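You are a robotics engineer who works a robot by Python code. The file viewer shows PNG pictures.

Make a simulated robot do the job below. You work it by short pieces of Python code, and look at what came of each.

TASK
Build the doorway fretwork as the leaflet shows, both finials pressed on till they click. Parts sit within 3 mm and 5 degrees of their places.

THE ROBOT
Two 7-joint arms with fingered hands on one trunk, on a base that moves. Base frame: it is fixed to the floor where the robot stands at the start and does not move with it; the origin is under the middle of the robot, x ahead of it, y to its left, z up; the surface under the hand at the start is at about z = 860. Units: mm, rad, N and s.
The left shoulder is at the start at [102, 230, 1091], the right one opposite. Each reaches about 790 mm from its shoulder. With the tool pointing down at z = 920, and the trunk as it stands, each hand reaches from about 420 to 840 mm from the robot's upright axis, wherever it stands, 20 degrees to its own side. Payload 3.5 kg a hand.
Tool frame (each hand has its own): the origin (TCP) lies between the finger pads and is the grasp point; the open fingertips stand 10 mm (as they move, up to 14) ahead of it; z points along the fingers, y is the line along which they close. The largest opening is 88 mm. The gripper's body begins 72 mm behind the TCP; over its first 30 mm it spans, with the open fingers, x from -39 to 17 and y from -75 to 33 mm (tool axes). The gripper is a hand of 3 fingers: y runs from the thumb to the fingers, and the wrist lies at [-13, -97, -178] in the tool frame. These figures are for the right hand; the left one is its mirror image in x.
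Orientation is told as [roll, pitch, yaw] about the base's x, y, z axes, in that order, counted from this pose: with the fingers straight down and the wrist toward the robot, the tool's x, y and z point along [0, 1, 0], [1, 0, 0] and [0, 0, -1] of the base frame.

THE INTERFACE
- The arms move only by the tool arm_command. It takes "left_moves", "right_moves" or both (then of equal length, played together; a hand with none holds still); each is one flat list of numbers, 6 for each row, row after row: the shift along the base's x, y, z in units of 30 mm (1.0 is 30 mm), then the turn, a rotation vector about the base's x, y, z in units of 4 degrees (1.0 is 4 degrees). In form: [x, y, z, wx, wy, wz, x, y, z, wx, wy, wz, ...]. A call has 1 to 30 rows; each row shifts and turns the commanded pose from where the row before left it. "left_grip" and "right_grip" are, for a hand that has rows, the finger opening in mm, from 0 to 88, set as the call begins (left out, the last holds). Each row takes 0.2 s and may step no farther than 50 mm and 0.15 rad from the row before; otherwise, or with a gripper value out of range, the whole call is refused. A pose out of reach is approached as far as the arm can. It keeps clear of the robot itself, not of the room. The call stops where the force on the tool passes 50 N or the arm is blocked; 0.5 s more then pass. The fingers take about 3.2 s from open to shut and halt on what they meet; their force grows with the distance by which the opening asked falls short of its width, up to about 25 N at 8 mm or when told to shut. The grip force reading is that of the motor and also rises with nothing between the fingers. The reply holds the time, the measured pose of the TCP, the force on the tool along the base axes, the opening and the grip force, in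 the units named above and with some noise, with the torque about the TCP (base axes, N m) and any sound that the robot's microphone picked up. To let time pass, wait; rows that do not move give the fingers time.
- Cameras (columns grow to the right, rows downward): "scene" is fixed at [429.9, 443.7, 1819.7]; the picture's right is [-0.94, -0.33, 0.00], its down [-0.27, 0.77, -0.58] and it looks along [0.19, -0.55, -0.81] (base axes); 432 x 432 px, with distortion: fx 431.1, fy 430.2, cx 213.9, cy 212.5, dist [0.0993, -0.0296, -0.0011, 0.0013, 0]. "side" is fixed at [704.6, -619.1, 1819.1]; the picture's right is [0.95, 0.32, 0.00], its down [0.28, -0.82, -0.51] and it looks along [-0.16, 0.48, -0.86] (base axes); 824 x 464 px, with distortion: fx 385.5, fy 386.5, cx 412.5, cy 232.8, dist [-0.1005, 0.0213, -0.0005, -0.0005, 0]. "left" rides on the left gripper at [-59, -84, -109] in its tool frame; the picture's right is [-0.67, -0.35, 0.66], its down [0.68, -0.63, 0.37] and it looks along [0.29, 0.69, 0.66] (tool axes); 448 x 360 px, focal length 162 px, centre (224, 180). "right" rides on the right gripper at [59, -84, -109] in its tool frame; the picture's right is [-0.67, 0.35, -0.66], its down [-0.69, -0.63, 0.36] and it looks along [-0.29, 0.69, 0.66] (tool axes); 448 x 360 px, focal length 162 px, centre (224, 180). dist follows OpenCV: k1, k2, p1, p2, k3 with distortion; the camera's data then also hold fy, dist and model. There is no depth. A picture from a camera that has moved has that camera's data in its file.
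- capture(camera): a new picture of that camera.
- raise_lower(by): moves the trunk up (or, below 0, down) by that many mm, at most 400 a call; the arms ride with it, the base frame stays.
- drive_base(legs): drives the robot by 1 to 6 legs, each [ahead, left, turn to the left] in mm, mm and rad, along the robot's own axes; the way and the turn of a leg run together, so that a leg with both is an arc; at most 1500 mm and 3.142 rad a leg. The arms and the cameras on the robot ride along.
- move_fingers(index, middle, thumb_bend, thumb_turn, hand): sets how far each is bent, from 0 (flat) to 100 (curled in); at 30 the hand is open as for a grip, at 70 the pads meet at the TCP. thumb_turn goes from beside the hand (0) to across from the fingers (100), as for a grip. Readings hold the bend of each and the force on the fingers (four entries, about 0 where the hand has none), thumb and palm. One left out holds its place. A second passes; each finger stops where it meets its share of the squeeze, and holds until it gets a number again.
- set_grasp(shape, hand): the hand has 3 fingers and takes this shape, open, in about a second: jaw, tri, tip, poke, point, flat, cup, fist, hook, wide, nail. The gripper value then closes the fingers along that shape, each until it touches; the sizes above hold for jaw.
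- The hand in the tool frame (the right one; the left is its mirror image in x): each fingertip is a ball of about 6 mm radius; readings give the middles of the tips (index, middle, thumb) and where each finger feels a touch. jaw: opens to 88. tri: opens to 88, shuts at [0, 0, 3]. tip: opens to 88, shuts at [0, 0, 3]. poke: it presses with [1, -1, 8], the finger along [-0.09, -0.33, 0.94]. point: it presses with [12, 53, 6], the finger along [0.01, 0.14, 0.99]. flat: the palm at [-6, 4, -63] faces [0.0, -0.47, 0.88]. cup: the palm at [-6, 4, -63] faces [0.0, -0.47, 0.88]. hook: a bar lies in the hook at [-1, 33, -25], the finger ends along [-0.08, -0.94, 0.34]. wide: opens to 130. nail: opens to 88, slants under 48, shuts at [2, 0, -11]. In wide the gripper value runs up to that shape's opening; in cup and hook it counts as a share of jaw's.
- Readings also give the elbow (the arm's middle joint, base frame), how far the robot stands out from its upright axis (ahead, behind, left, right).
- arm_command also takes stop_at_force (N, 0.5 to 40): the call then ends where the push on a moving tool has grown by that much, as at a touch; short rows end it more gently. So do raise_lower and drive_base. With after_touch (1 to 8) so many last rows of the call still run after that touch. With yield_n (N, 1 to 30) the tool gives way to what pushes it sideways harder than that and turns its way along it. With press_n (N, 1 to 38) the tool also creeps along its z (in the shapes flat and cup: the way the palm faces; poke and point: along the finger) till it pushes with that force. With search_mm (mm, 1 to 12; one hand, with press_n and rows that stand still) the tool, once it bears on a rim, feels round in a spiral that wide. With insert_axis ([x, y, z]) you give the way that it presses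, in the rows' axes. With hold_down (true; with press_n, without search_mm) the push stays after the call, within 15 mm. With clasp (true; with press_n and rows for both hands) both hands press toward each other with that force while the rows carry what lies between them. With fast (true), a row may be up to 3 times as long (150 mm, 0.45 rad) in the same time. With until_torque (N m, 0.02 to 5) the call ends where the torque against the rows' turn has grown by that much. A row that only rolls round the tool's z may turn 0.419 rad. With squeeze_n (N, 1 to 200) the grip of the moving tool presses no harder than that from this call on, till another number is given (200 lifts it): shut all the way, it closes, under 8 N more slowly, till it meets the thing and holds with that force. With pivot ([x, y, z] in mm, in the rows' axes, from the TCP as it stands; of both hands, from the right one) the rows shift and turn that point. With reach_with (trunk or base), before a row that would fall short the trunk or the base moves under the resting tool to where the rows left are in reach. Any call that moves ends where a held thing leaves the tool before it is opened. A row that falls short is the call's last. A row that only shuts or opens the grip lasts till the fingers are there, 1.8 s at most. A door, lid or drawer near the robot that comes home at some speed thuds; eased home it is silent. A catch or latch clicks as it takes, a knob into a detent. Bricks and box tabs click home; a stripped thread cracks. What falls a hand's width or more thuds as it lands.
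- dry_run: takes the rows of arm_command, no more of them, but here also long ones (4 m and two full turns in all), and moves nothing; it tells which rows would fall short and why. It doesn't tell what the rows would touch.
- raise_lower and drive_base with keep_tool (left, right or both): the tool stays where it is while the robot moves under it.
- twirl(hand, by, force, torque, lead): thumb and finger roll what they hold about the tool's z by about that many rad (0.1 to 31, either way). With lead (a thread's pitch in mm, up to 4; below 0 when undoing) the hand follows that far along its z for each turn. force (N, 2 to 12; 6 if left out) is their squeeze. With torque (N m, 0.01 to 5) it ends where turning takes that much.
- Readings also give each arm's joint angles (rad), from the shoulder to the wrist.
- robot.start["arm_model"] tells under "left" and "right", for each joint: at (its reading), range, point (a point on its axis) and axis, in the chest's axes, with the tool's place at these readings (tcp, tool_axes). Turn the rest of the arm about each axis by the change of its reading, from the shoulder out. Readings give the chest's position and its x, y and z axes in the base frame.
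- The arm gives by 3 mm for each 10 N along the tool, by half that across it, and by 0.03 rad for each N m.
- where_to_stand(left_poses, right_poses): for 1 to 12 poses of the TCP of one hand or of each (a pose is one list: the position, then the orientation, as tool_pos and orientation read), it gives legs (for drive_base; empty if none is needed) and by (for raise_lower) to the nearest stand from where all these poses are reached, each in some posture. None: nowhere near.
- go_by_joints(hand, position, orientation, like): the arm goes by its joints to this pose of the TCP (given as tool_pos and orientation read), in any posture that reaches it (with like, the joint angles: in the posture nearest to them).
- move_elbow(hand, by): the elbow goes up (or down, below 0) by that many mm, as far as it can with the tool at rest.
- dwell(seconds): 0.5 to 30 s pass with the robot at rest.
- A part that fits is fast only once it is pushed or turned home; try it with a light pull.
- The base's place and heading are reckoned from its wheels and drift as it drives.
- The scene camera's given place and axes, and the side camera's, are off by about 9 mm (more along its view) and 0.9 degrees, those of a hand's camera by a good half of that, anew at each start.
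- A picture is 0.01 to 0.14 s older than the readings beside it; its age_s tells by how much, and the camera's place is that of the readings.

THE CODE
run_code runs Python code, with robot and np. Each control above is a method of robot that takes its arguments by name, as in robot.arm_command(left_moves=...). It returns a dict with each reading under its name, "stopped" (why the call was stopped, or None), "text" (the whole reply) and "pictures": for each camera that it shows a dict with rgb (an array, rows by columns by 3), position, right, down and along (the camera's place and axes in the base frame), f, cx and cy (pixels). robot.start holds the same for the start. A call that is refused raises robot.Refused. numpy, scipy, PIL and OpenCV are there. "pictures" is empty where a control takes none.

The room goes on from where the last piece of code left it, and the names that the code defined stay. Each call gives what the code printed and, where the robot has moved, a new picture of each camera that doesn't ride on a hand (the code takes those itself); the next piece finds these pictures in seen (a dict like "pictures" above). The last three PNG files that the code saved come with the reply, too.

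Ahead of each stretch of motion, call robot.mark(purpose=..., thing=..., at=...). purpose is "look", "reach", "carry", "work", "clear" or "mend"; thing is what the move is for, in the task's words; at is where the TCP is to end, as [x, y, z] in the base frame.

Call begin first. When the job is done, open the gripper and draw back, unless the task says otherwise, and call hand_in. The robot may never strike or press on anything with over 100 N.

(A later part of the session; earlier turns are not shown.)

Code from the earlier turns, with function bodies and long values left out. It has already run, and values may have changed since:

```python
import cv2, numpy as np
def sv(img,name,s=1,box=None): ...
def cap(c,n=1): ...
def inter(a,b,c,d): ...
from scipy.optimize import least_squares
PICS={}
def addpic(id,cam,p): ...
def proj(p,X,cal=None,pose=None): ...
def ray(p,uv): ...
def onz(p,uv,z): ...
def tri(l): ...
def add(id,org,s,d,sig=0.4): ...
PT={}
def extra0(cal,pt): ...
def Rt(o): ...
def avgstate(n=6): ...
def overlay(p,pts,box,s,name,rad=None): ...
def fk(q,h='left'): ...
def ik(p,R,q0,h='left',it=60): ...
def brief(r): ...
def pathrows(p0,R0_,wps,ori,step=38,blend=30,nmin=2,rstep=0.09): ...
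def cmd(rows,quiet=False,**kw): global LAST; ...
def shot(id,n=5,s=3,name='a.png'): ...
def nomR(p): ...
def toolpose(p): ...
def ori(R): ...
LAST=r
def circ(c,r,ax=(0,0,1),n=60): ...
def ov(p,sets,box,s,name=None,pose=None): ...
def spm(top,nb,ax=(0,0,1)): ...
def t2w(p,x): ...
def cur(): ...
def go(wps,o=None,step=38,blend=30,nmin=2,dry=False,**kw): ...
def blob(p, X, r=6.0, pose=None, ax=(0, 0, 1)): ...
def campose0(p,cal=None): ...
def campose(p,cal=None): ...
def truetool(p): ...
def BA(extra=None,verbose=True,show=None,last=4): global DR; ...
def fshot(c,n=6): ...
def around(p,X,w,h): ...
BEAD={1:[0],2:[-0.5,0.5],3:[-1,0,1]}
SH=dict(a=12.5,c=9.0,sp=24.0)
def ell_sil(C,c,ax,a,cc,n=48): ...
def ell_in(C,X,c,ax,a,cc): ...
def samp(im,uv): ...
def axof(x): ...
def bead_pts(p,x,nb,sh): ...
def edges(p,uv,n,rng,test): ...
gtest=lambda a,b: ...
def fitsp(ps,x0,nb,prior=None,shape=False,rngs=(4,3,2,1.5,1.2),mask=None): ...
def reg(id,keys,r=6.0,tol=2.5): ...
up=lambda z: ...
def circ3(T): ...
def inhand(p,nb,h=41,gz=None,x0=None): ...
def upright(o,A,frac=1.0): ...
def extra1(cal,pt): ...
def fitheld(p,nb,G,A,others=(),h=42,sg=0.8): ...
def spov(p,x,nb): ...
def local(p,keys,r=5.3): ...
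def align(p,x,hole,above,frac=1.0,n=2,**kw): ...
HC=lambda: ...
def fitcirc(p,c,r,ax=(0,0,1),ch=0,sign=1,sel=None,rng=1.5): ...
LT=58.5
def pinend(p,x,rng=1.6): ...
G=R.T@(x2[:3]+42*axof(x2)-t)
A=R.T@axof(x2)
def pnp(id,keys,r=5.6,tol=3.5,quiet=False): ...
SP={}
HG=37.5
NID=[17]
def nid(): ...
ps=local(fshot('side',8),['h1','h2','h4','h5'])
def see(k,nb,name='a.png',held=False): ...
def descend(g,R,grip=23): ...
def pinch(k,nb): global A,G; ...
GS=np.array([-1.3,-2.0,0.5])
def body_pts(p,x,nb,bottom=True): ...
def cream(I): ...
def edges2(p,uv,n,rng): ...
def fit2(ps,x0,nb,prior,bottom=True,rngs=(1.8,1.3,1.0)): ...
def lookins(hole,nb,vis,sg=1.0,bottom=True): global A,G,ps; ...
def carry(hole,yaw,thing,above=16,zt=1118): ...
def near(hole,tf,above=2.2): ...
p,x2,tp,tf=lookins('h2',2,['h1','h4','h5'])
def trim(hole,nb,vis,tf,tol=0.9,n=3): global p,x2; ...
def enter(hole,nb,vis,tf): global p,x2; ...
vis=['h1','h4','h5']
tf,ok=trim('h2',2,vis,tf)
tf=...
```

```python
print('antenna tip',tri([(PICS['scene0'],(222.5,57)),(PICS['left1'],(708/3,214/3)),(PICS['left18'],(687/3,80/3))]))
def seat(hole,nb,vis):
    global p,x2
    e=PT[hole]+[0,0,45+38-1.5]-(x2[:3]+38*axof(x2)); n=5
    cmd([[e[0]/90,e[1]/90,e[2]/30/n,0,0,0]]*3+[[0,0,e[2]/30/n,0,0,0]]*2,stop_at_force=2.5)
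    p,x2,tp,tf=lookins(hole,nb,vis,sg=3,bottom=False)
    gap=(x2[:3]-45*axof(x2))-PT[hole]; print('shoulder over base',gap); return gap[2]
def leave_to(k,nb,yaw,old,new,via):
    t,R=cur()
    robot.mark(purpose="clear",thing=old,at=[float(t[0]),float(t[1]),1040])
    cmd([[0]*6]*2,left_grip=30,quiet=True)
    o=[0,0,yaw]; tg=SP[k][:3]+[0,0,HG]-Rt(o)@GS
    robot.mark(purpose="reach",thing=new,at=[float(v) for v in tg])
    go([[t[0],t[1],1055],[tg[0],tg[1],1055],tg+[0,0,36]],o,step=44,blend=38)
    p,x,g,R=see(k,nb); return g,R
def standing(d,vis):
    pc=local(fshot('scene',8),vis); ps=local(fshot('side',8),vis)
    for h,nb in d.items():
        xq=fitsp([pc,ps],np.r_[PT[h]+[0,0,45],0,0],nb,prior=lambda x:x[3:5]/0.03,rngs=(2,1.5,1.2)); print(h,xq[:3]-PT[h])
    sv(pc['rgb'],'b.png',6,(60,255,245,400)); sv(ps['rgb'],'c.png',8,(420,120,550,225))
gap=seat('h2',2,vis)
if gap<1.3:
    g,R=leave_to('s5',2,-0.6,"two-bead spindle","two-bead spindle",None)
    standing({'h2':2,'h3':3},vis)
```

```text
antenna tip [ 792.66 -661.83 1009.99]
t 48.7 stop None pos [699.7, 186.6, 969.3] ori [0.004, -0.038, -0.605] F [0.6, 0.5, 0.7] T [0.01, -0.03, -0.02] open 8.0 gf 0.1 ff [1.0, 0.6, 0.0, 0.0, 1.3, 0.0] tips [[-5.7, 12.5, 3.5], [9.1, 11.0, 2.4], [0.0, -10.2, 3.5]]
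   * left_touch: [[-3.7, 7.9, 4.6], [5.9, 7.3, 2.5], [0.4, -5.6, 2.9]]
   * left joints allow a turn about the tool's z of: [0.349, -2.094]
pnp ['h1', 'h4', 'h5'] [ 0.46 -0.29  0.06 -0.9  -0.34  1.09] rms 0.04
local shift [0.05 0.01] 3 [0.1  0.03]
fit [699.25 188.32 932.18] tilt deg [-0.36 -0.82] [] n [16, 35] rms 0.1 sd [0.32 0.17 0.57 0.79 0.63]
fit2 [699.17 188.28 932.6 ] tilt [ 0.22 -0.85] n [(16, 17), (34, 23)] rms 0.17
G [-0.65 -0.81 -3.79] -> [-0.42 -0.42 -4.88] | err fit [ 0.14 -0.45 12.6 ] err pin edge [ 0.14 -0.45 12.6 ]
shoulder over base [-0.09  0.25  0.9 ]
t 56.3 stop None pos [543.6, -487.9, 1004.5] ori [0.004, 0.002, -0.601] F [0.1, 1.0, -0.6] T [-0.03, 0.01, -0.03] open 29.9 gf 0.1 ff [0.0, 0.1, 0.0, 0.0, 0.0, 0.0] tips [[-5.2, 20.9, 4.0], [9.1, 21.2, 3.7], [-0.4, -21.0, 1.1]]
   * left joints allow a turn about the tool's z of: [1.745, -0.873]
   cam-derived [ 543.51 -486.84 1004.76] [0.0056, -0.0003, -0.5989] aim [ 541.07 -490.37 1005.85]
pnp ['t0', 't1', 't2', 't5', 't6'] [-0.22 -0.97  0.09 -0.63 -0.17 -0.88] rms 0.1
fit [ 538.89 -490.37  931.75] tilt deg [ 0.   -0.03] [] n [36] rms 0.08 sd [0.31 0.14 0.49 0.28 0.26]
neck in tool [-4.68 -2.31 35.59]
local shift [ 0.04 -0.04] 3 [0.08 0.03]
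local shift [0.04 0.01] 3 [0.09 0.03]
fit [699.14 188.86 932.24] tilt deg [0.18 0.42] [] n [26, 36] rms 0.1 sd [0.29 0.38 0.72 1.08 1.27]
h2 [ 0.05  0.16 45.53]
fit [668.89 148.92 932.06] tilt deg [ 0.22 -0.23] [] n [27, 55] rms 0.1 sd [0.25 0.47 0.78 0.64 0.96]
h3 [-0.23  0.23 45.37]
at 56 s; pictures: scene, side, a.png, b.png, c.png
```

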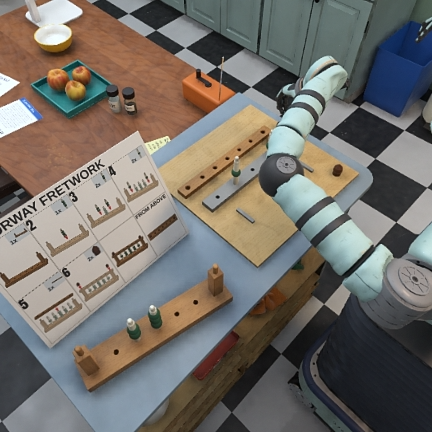

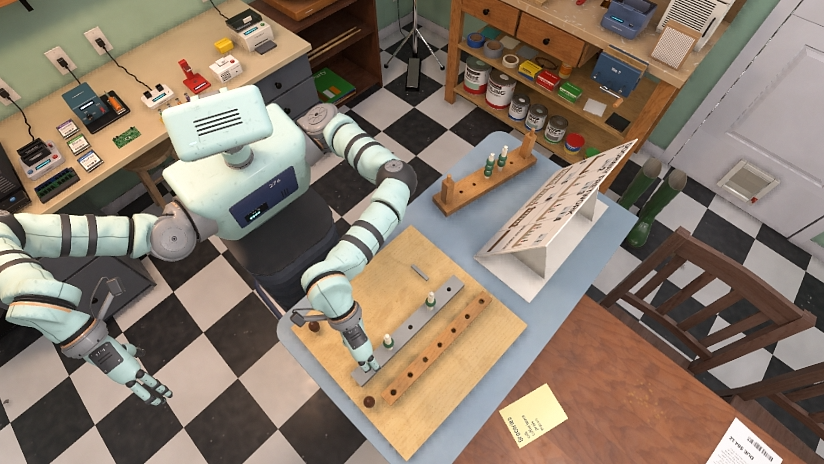

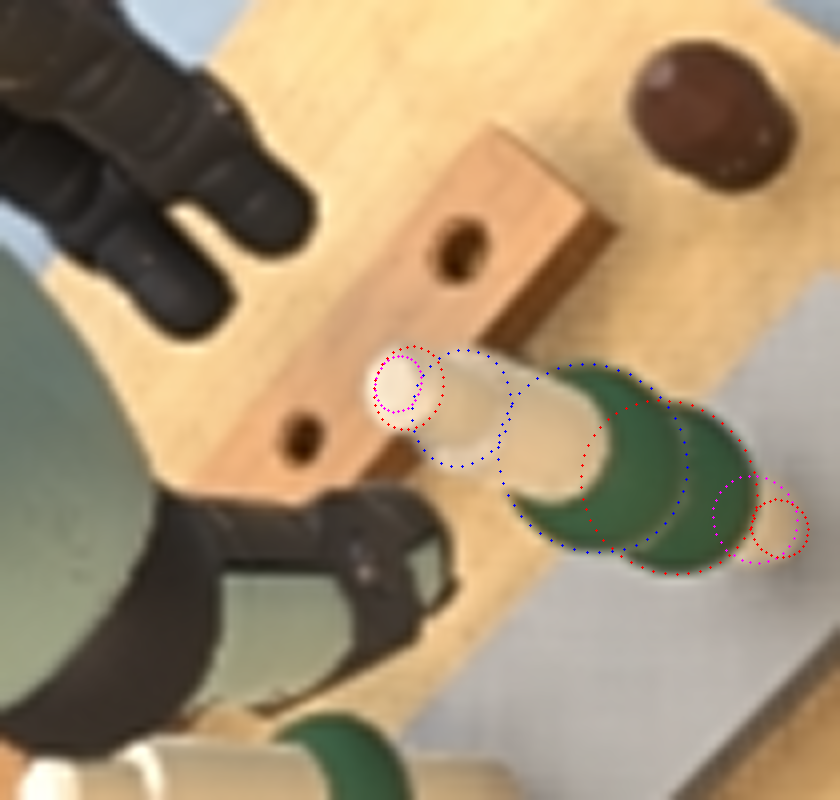

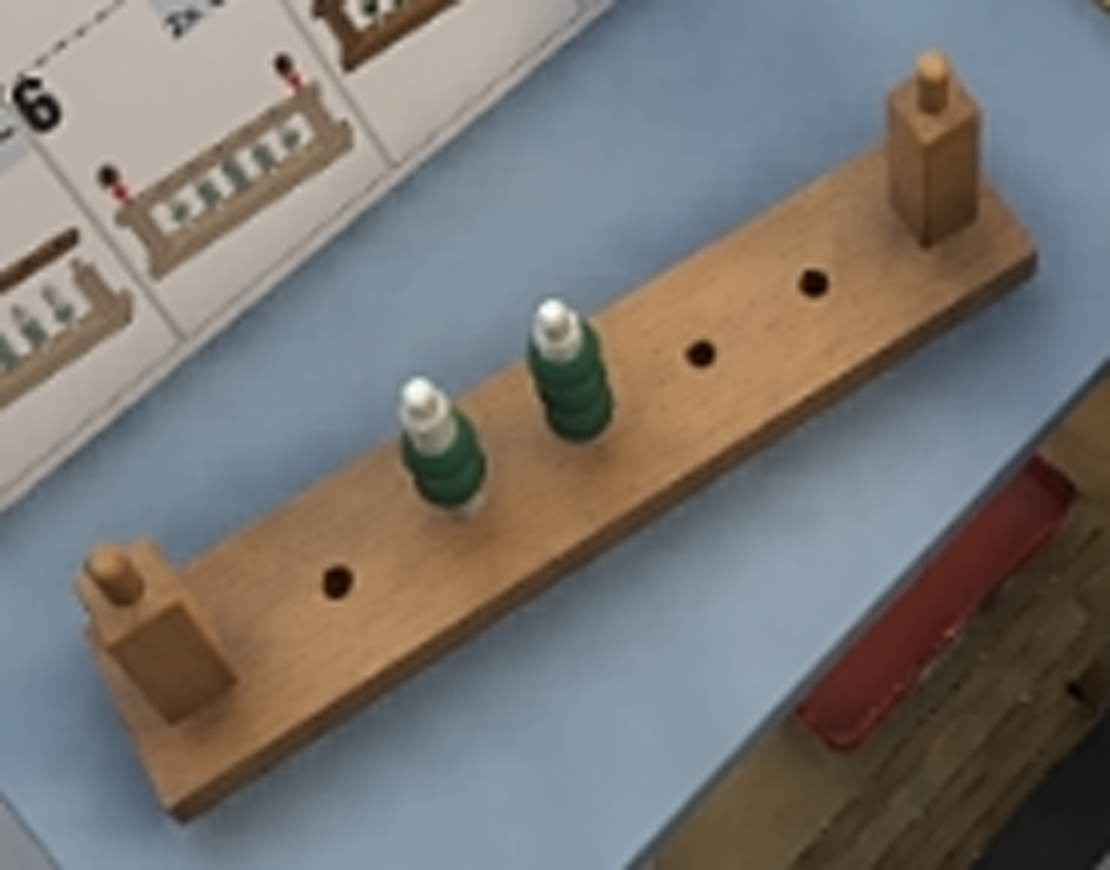

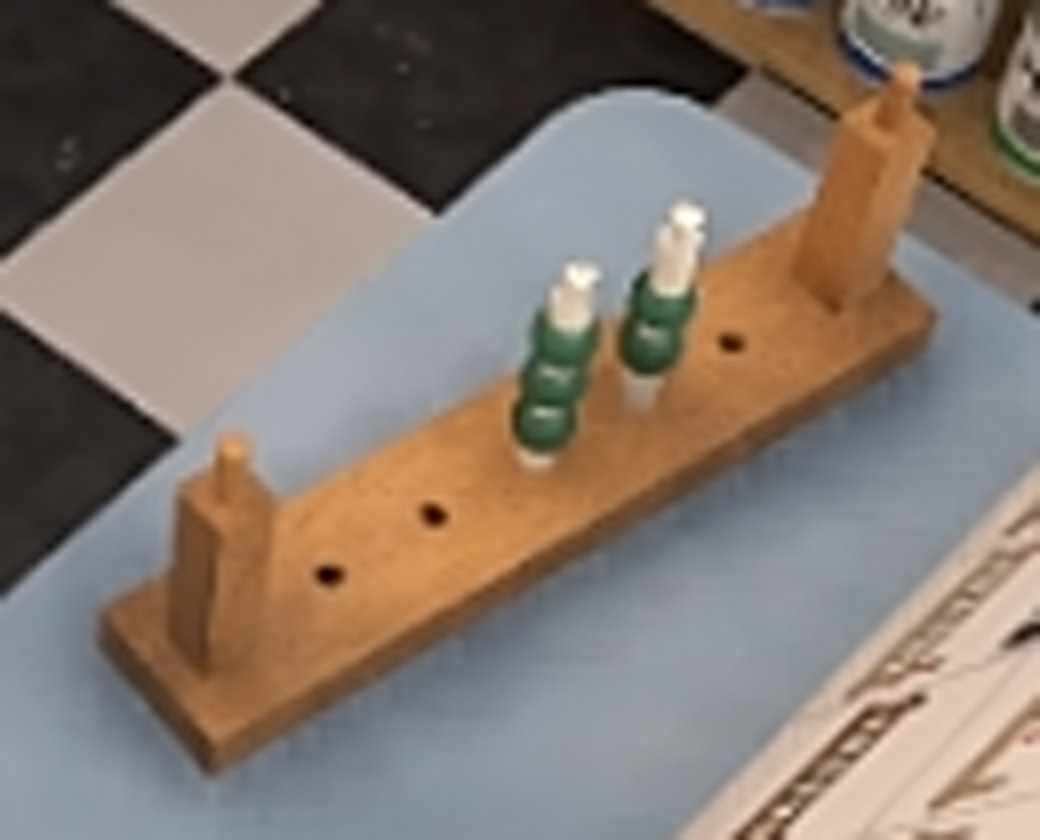

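```python
idB='left%d'%NID[0]
descend(g,R)
pinch('s5',2)
```

```text
t 57.4 stop None pos [540.1, -491.5, 969.7] ori [0.004, 0.002, -0.601] F [-0.1, 0.3, -0.1] T [0.0, 0.03, -0.03] open 24.1 gf 0.1 ff [0.1, 0.1, 0.1, 0.0, 0.0, 0.0] tips [[-4.9, 17.5, 3.6], [9.3, 18.6, 3.3], [0.7, -17.0, 2.2]]
   * left joints allow a turn about the tool's z of: [1.745, -0.873]
pnp ['t0', 't1'] [-0.31  0.13 -0.34 -0.41  1.26  0.84] rms 0.03
fit [ 539.24 -490.88  931.7 ] tilt deg [-0.01  0.03] [] n [27] rms 0.1 sd [0.37 0.14 0.49 0.28 0.27]
neck in tool [-0.14 -2.4   1.43]
t 57.8 stop None pos [540.9, -491.1, 969.4] ori [0.004, 0.002, -0.601] F [-0.3, -1.1, 0.3] T [-0.03, 0.04, 0.02] open 24.3 gf 0.1 ff [0.0, 0.0, 0.1, 0.1, 0.0, 0.0] tips [[-4.9, 17.5, 3.6], [9.3, 18.6, 3.3], [-0.7, -19.1, 2.1]]
   * left joints allow a turn about the tool's z of: [1.745, -0.873]
pnp ['t0', 't1'] [-0.14 -0.24 -0.34 -0.84  0.92  0.05] rms 0.09
fit [ 539.24 -489.68  931.71] tilt deg [-0.    0.01] [] n [25] rms 0.06 sd [0.38 0.14 0.49 0.28 0.27]
neck in tool [-0.46 -2.31 -0.07]
t 59.0 stop None pos [541.0, -491.1, 969.3] ori [0.004, 0.002, -0.601] F [0.2, -0.1, 1.1] T [-0.03, 0.0, -0.02] open 10.5 gf 3.6 ff [1.4, 0.8, 0.0, 0.0, 2.0, 0.0] tips [[-4.8, 10.0, 2.7], [9.1, 10.8, 2.6], [0.5, -11.2, 1.8]]
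   * left_mean force: [0.15, -0.09, 0.02]
   * left_touch: [[-3.1, 6.2, 3.0], [6.2, 6.8, 2.6], [0.7, -6.2, 1.9]]
   * right_mean force: [-0.07, -0.14, -0.09]
   * left joints allow a turn about the tool's z of: [1.745, -0.873]
pnp ['t0', 't1'] [-0.15 -0.24 -0.35 -0.78  0.92  0.  ] rms 0.08
fit [ 539.66 -488.9   931.72] tilt deg [1.08 1.13] [] n [26] rms 0.15 sd [0.56 0.16 0.58 1.01 0.56]
neck in tool [ 1.38 -2.26 -0.1 ]
at 59 s; pictures: scene, side, a.png, b.png
```

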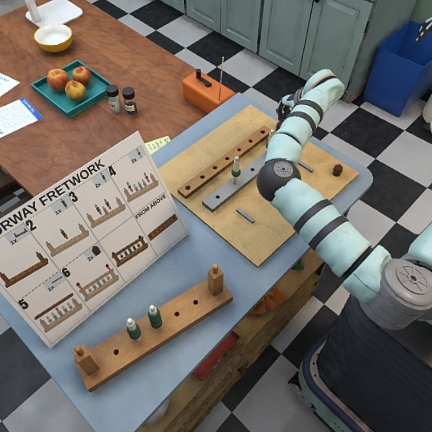

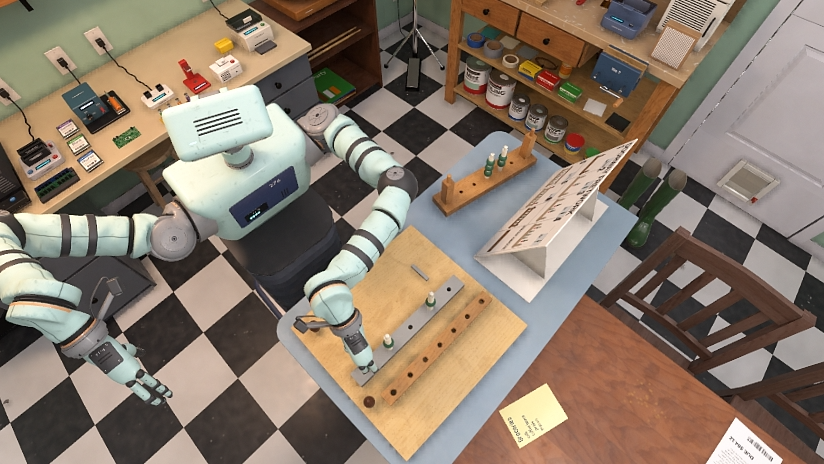

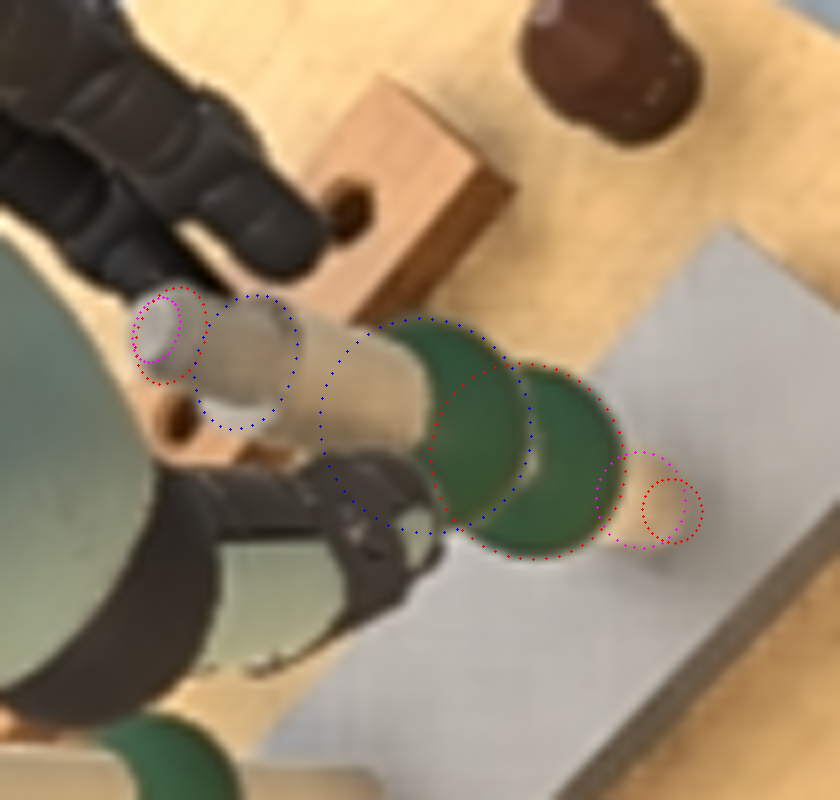

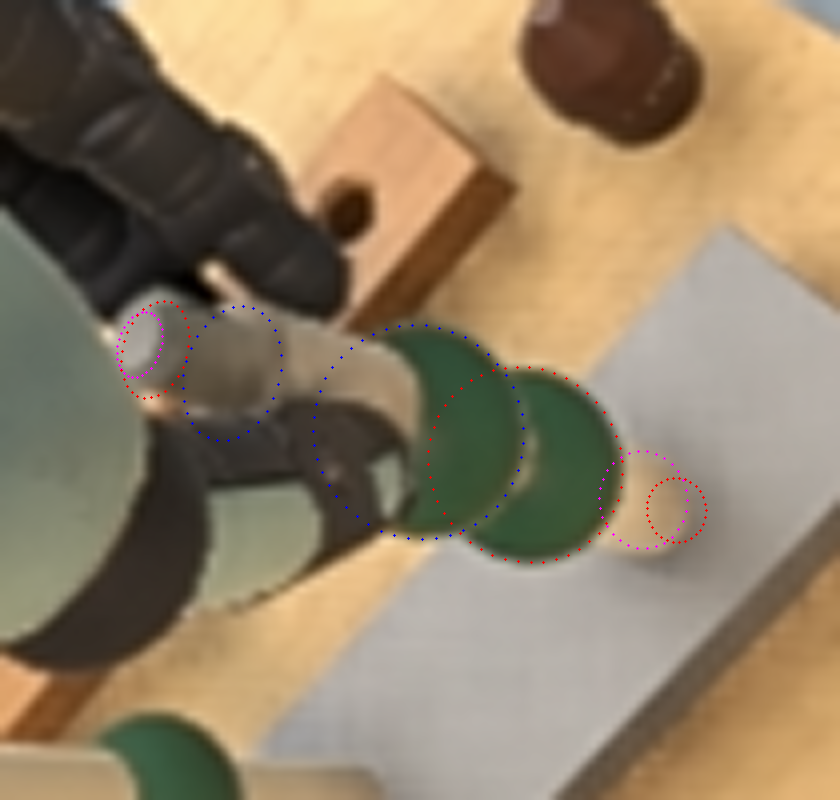

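```python
def carry(hole,yaw,thing,above=9,zt=1118):
    t,R=cur(); o=upright([0,0,yaw],A,0.5); tg=PT[hole]+[0,0,above]-Rt(o)@G+[0,0,42+LT]
    robot.mark(purpose="carry",thing=thing,at=[float(tg[0]),float(tg[1]),float(tg[2]-above-13.5)])
    return go([[t[0],t[1],zt],[tg[0],tg[1],zt],tg],o,step=36,blend=38)
r=carry('h4',-0.6,"two-bead spindle")
print(LAST['left_joint angles'])
vis=['h1','h5']
p,x2,tp,tf=lookins('h4',2,vis)
sv(p['rgb'],'c.png',2)
```

```text
t 66.0 stop None pos [638.9, 106.6, 991.3] ori [0.013, 0.0, -0.602] F [0.4, -0.3, 0.1] T [-0.02, -0.04, 0.0] open 9.0 gf 0.6 ff [0.8, 0.8, 0.0, 0.0, 1.1, 0.1] tips [[-4.8, 10.0, 2.7], [10.2, 10.3, 3.0], [-0.2, -13.8, 3.3]]
   * left_touch: [[-2.3, 4.1, 2.8], [7.0, 6.0, 3.5], [0.6, -7.0, 2.7]]
   * left joints allow a turn about the tool's z of: [0.873, -1.745]
   cam-derived [638.86 104.76 991.4 ] [0.0104, 0.0014, -0.6012] aim [640.17 106.2  991.6 ]
[1.58, 2.274, -1.4, 1.981, 2.238, -0.984, 0.164]
pnp ['h5', 't0', 't1'] [-0.13  1.79  0.12  0.94 -0.18  0.13] rms 0.08
local shift [0.11 0.01] 2 [0.07 0.01]
fit [636.81 109.93 953.81] tilt deg [ 1.06 -0.72] [] n [16, 42] rms 0.13 sd [0.28 0.18 0.56 0.77 0.65]
fit2 [636.74 109.82 953.7 ] tilt [ 0.74 -0.75] n [(15, 28), (42, 34)] rms 0.17
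pin end corr [-0.02 -0.32] 19 0.3
G [ 1.53 -2.23 -4.6 ] -> [ 1.37 -2.69 -4.12] | err fit [ 3.15 -1.91 -8.48] err pin edge [ 3.17 -1.59 -8.48]
at 66 s; pictures: scene, side, a.png, b.png, c.png
```

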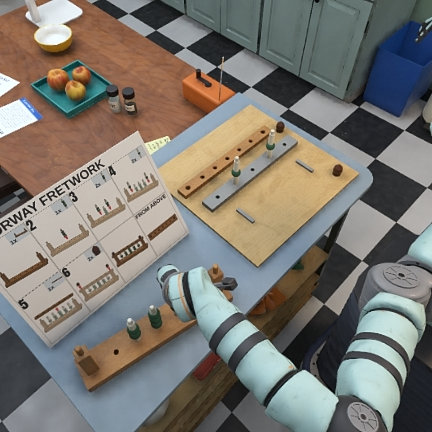

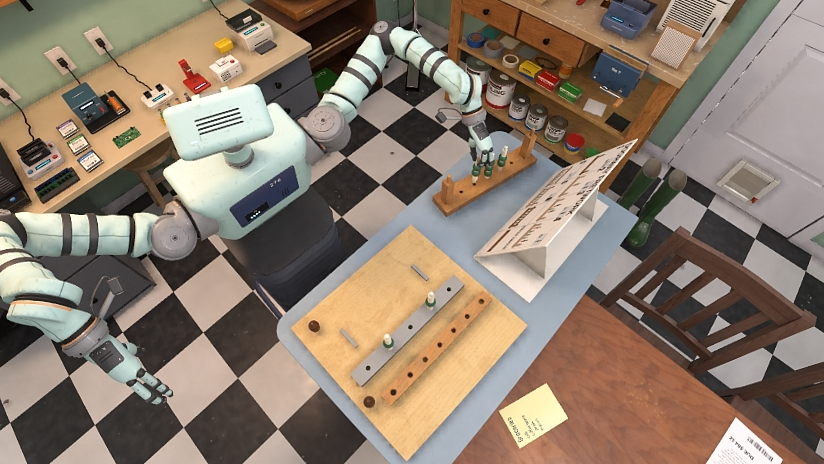

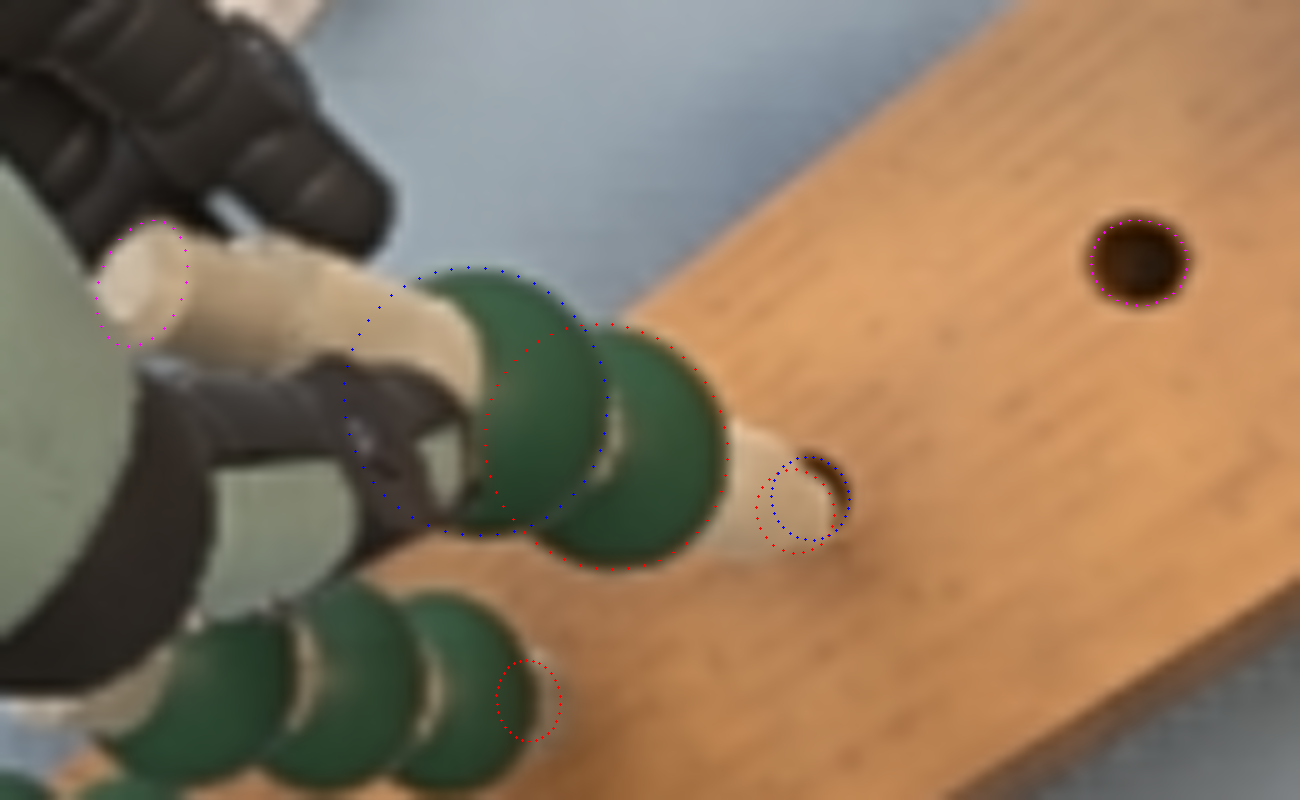

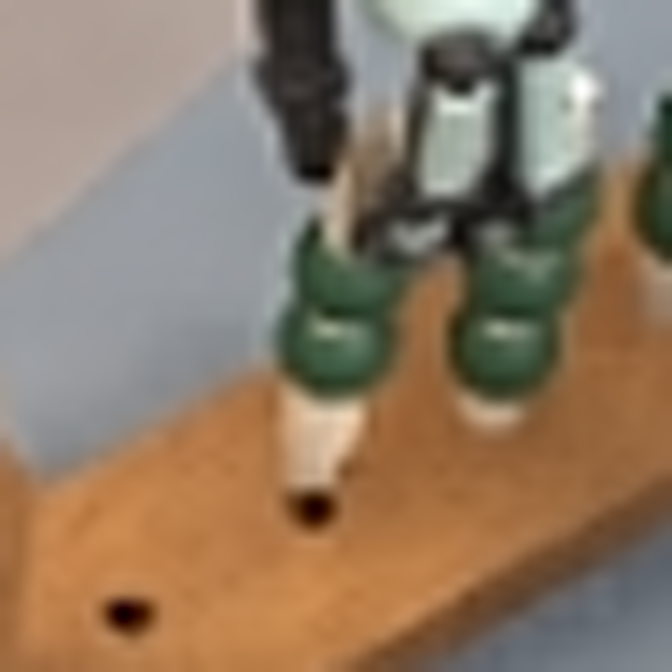

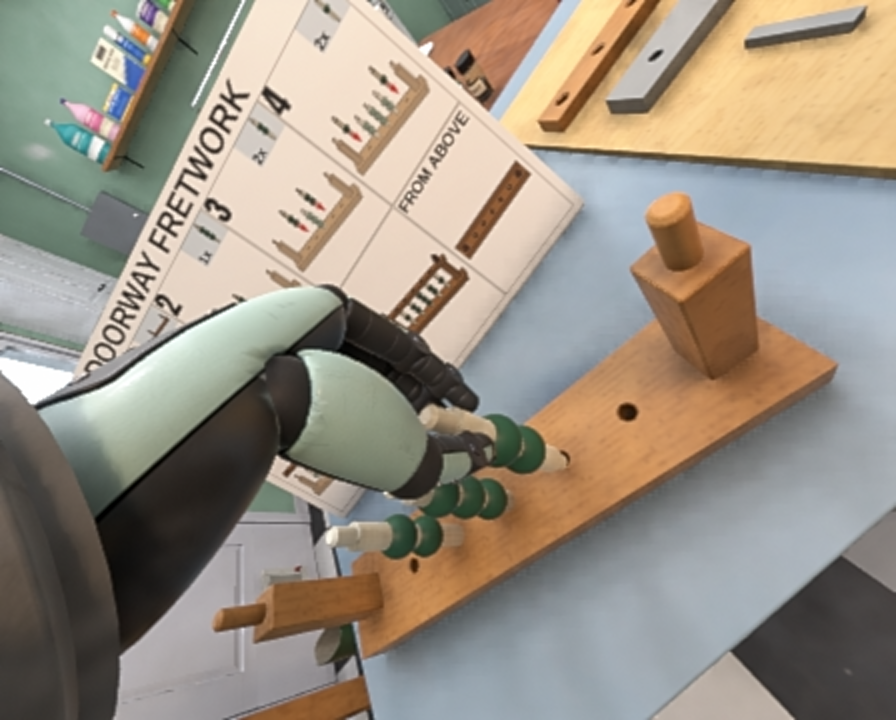

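```python
idH4='left%d'%NID[0]
tf,ok=trim('h4',2,vis,tf)
if ok:
    tf=enter('h4',2,vis,tf)
    if (PT['h4']-tf)[2]>2: gap=seat('h4',2,vis)
```

```text
t 66.6 stop None pos [640.4, 103.5, 983.7] ori [0.011, 0.002, -0.604] F [0.4, -0.1, -1.7] T [-0.01, 0.01, 0.02] open 9.0 gf 0.6 ff [0.8, 0.7, 0.0, 0.1, 1.3, 0.1] tips [[-4.8, 10.0, 2.7], [10.2, 10.3, 3.0], [-0.2, -13.8, 3.3]]
   * left_touch: [[-2.4, 5.1, 2.9], [7.3, 6.2, 2.8], [1.1, -6.7, 2.7]]
   * left joints allow a turn about the tool's z of: [0.873, -1.745]
pnp ['h5', 't0'] [-0.72 -0.43 -0.54  0.29  1.78  0.83] rms 0.07
local shift [0.1  0.01] 2 [0.07 0.01]
fit [638.78 107.22 946.96] tilt deg [ 0.9  -1.04] [] n [16, 40] rms 0.07 sd [0.28 0.16 0.53 0.76 0.61]
fit2 [638.75 107.16 947.17] tilt [ 0.51 -1.16] n [(16, 29), (40, 30)] rms 0.14
pin end corr [0.06 0.07] 19 0.07
G [ 1.37 -2.69 -4.12] -> [ 1.06 -2.94 -4.14] | err fit [ 0.91  0.32 -1.97] err pin edge [ 0.85  0.25 -1.97]
t 67.1 stop None pos [642.6, 103.2, 983.4] ori [0.012, 0.002, -0.604] F [0.5, 0.3, -1.0] T [-0.01, 0.01, 0.0] open 9.0 gf 0.4 ff [0.8, 0.7, 0.1, 0.0, 1.2, 0.1] tips [[-4.8, 10.0, 2.7], [10.2, 10.3, 3.0], [-0.2, -13.8, 3.3]]
   * left_touch: [[-2.3, 5.7, 3.1], [6.8, 6.1, 2.4], [2.2, -6.5, 2.6]]
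   * left joints allow a turn about the tool's z of: [0.873, -1.745]
pnp ['h5', 't0', 't1'] [-1.71  0.7   0.07 -0.39  1.22 -0.29] rms 0.1
local shift [0.1  0.01] 2 [0.07 0.  ]
fit [639.36 106.92 947.19] tilt deg [ 0.72 -1.26] [] n [16, 40] rms 0.11 sd [0.3  0.17 0.55 0.79 0.63]
fit2 [639.44 106.87 947.43] tilt [ 0.16 -1.27] n [(16, 27), (39, 32)] rms 0.14
pin end corr [0. 0.] 19 0.1
G [ 1.06 -2.94 -4.14] -> [ 0.74 -3.37 -4.56] | err fit [-0.14  0.5  -2.22] err pin edge [-0.14  0.5  -2.22]
t 68.2 stop None pos [641.9, 104.0, 978.7] ori [0.012, 0.002, -0.604] F [-1.0, 0.3, -0.4] T [0.03, 0.01, 0.03] open 9.0 gf 0.0 ff [0.8, 0.8, 0.0, 0.0, 1.2, 0.0] tips [[-4.8, 10.0, 2.7], [10.2, 10.3, 3.0], [-0.2, -13.8, 3.3]]
   * left_touch: [[-1.6, 5.2, 3.8], [7.3, 5.9, 3.1], [1.1, -6.3, 3.3]]
   * left joints allow a turn about the tool's z of: [0.873, -1.745]
pnp ['h5', 't0', 't1'] [ 0.05  0.82  0.09  0.48 -0.17  0.13] rms 0.22
local shift [0.09 0.01] 2 [0.07 0.  ]
fit [639.41 107.87 941.45] tilt deg [ 0.21 -1.26] [] n [16, 30] rms 0.08 sd [0.33 0.16 0.64 0.81 0.62]
fit2 [639.38 107.8  941.77] tilt [ 0.45 -1.15] n [(16, 20), (30, 25)] rms 0.14
G [ 0.74 -3.37 -4.56] -> [ 0.9  -3.2  -4.51] | err fit [ 0.22 -0.31  3.44] err pin edge [ 0.22 -0.31  3.44]
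t 69.6 stop None pos [642.6, 105.9, 968.1] ori [0.011, 0.002, -0.604] F [-0.1, -0.2, 0.3] T [0.01, 0.01, -0.02] open 9.0 gf 0.8 ff [0.7, 0.8, 0.0, 0.0, 1.4, 0.0] tips [[-5.3, 9.0, 2.7], [10.2, 10.3, 3.0], [-0.2, -13.8, 3.3]]
   * left_touch: [[-2.1, 4.7, 4.0], [6.8, 6.1, 3.9], [0.9, -7.5, 3.6]]
   * left joints allow a turn about the tool's z of: [0.873, -1.745]
pnp ['h5', 't0', 't1'] [-0.05  0.09  0.25 -0.62 -0.5   0.06] rms 0.06
local shift [0.09 0.01] 2 [0.08 0.01]
fit [639.8  109.19 932.37] tilt deg [ 0.5  -0.39] [] n [15, 34] rms 0.13 sd [0.34 0.18 0.72 0.82 0.66]
fit2 [639.81 109.15 932.71] tilt [ 0.66 -0.13] n [(16, 17), (33, 15)] rms 0.16
G [ 0.9  -3.2  -4.51] -> [ 1.41 -3.12 -6.94] | err fit [ 0.01 -0.62 12.51] err pin edge [ 0.01 -0.62 12.51]
shoulder over base [0.14 0.59 0.99]
at 70 s; pictures: scene, side, a.png, b.png
```

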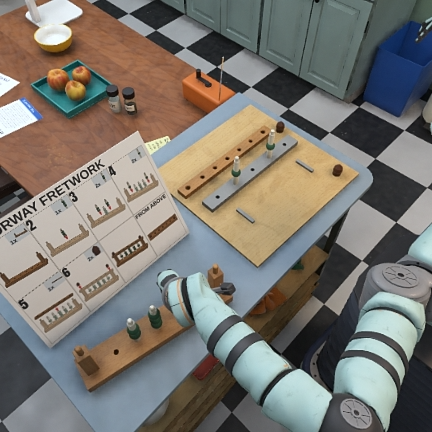

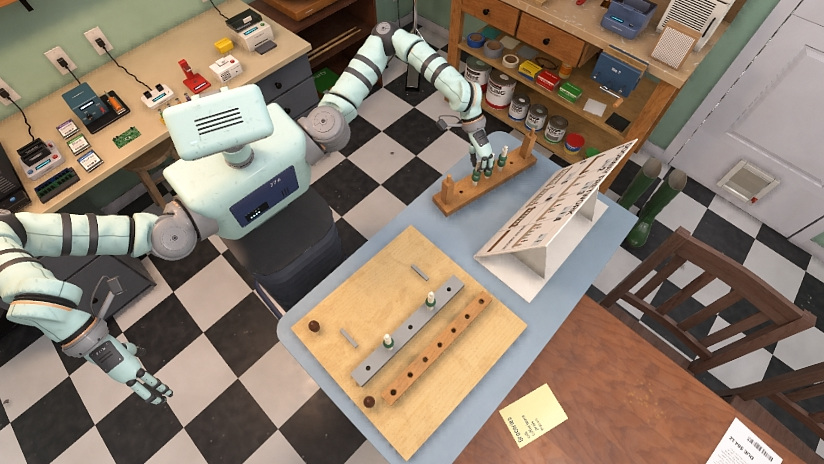

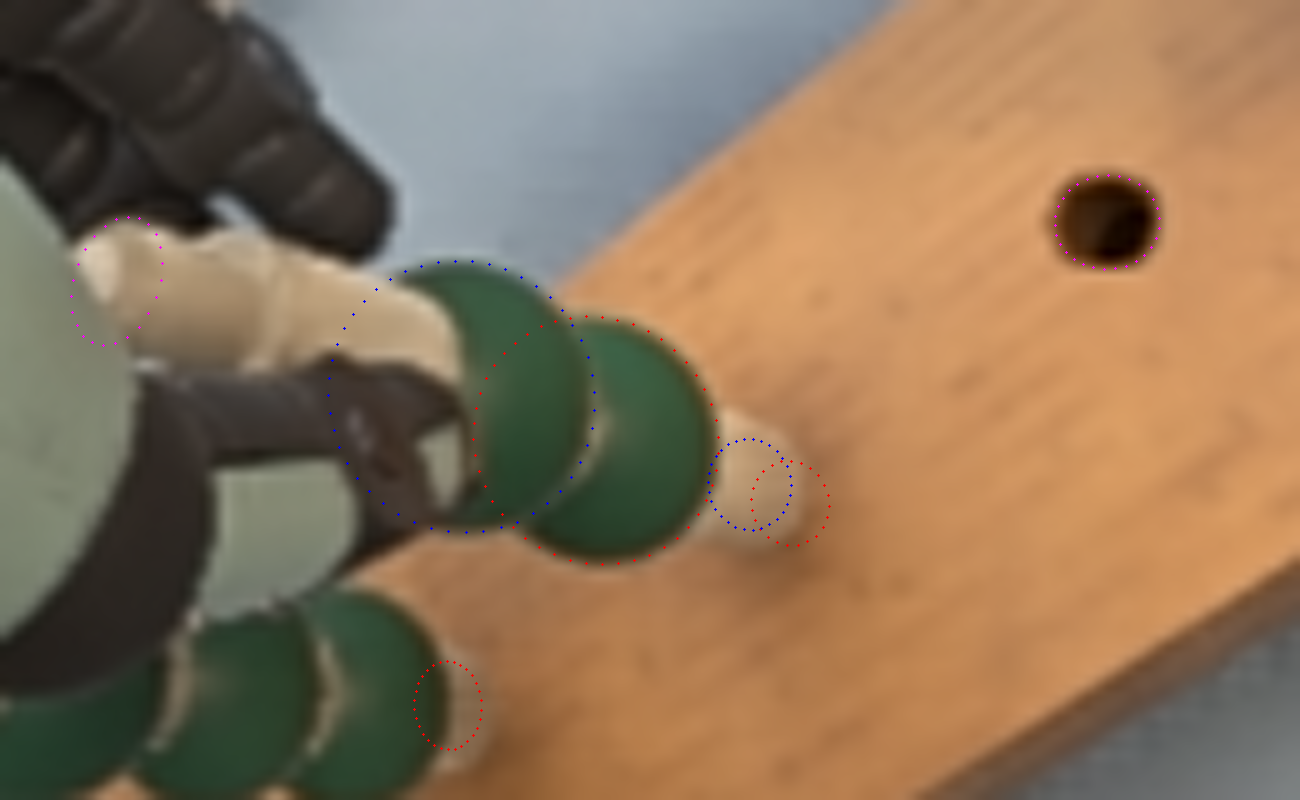

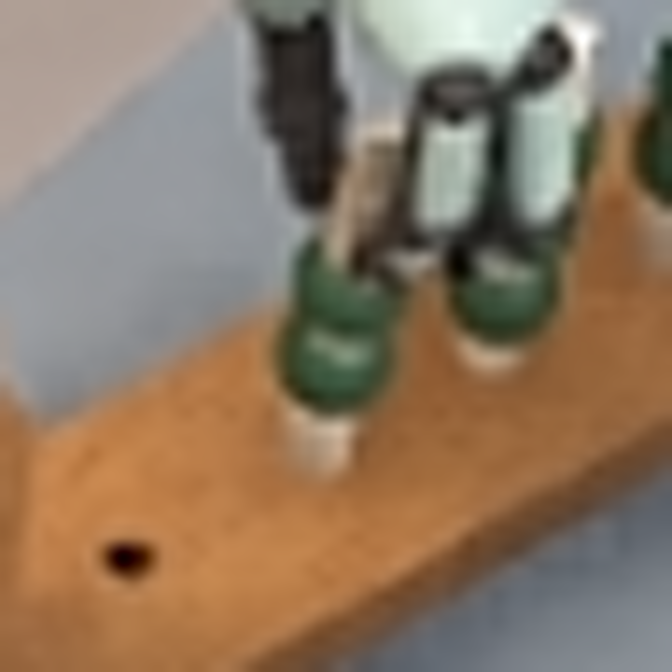

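```python
g,R=leave_to('s2',1,-0.5,"two-bead spindle","one-bead spindle",None)
standing({'h2':2,'h3':3,'h4':2},vis)
descend(g,R)
pinch('s2',1)
```

```text
t 75.4 stop None pos [633.7, -302.3, 1004.9] ori [-0.001, -0.004, -0.504] F [0.7, 0.5, -0.5] T [-0.03, -0.01, 0.02] open 28.0 gf 0.1 ff [0.0, 0.1, 0.1, 0.0, 0.0, 0.0] tips [[-5.2, 20.5, 3.3], [9.5, 20.8, 2.4], [0.1, -21.9, 3.0]]
   * left joints allow a turn about the tool's z of: [2.094, -1.571]
   cam-derived [ 633.65 -301.27 1004.89] [0.0003, -0.0044, -0.5007] aim [ 633.43 -301.19 1005.81]
pnp ['t2', 't3', 't4', 't5'] [-0.21 -0.15 -0.13 -0.32  0.58 -0.67] rms 0.12
fit [ 631.18 -301.34  931.73] tilt deg [0. 0.] [] n [23] rms 0.07 sd [0.38 0.17 0.49 0.29 0.29]
neck in tool [-0.89 -2.16 35.45]
local shift [ 0.06 -0.02] 2 [0.08 0.01]
local shift [ 0.09 -0.06] 2 [0.08 0.06]
fit [699.17 188.86 932.16] tilt deg [-0.03  0.44] [] n [25, 32] rms 0.12 sd [0.29 0.41 0.82 1.1  1.3 ]
h2 [ 0.07  0.17 45.45]
fit [668.82 148.82 932.14] tilt deg [0.14 0.2 ] [] n [21, 50] rms 0.13 sd [0.28 0.52 0.89 0.73 1.02]
h3 [-0.3   0.13 45.44]
fit [639.01 109.08 932.3 ] tilt deg [-0.17  0.32] [] n [18, 34] rms 0.14 sd [0.33 0.55 0.78 1.19 1.58]
h4 [-0.13  0.41 45.57]
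t 76.6 stop None pos [633.4, -302.4, 969.6] ori [-0.002, -0.004, -0.504] F [-0.3, 0.3, 0.3] T [0.03, 0.02, -0.02] open 24.3 gf 0.1 ff [0.1, 0.0, 0.0, 0.0, 0.0, 0.1] tips [[-4.8, 16.8, 2.3], [9.8, 19.0, 2.9], [-0.4, -18.5, 1.9]]
   * left joints allow a turn about the tool's z of: [2.094, -1.571]
pnp ['t2', 't3', 't4', 't5'] [-0.33 -0.02 -0.61 -0.14  1.39  0.3 ] rms 0.11
fit [ 630.78 -301.38  931.75] tilt deg [0. 0.] [] n [16] rms 0.11 sd [0.49 0.18 0.49 0.29 0.29]
neck in tool [-0.38 -1.13  1.09]
t 77.1 stop None pos [633.3, -300.7, 969.9] ori [-0.002, -0.004, -0.504] F [0.1, 0.2, 0.3] T [-0.03, 0.01, 0.05] open 24.4 gf 0.0 ff [0.1, 0.0, 0.0, 0.1, 0.1, 0.0] tips [[-4.8, 16.8, 2.3], [9.8, 19.0, 2.9], [-0.4, -18.5, 1.9]]
   * left joints allow a turn about the tool's z of: [2.094, -1.571]
pnp ['t2', 't3', 't4', 't5'] [-0.41 -0.08  0.34 -1.08  0.59 -0.06] rms 0.13
fit [ 631.04 -301.67  931.71] tilt deg [0. 0.] [] n [21] rms 0.08 sd [0.39 0.16 0.49 0.29 0.29]
neck in tool [-1.88 -1.86 -0.03]
t 78.6 stop None pos [633.3, -300.7, 970.1] ori [-0.001, -0.004, -0.504] F [0.0, -0.4, -0.1] T [-0.03, 0.0, -0.02] open 10.1 gf 3.3 ff [2.9, 0.5, 0.0, 0.0, 3.3, 0.0] tips [[-6.5, 9.0, 4.1], [10.6, 8.7, 2.8], [0.3, -12.5, 2.1]]
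   * left_mean force: [0.14, -0.04, 0.14]
   * left_touch: [[-4.3, 6.3, 3.5], [6.0, 4.6, 2.9], [-0.1, -6.9, 1.6]]
   * right_mean force: [0.02, -0.09, -0.04]
   * left joints allow a turn about the tool's z of: [2.094, -1.571]
pnp ['t2', 't3', 't4', 't5'] [-0.3  -0.14  0.2  -0.91  0.51 -0.23] rms 0.12
fit [ 630.94 -300.66  931.69] tilt deg [-0.13  0.82] [] n [22] rms 0.08 sd [0.43 0.16 0.57 0.84 0.71]
neck in tool [-0.68 -2.93  0.11]
at 79 s; pictures: scene, side, c.png, a.png, b.png
```

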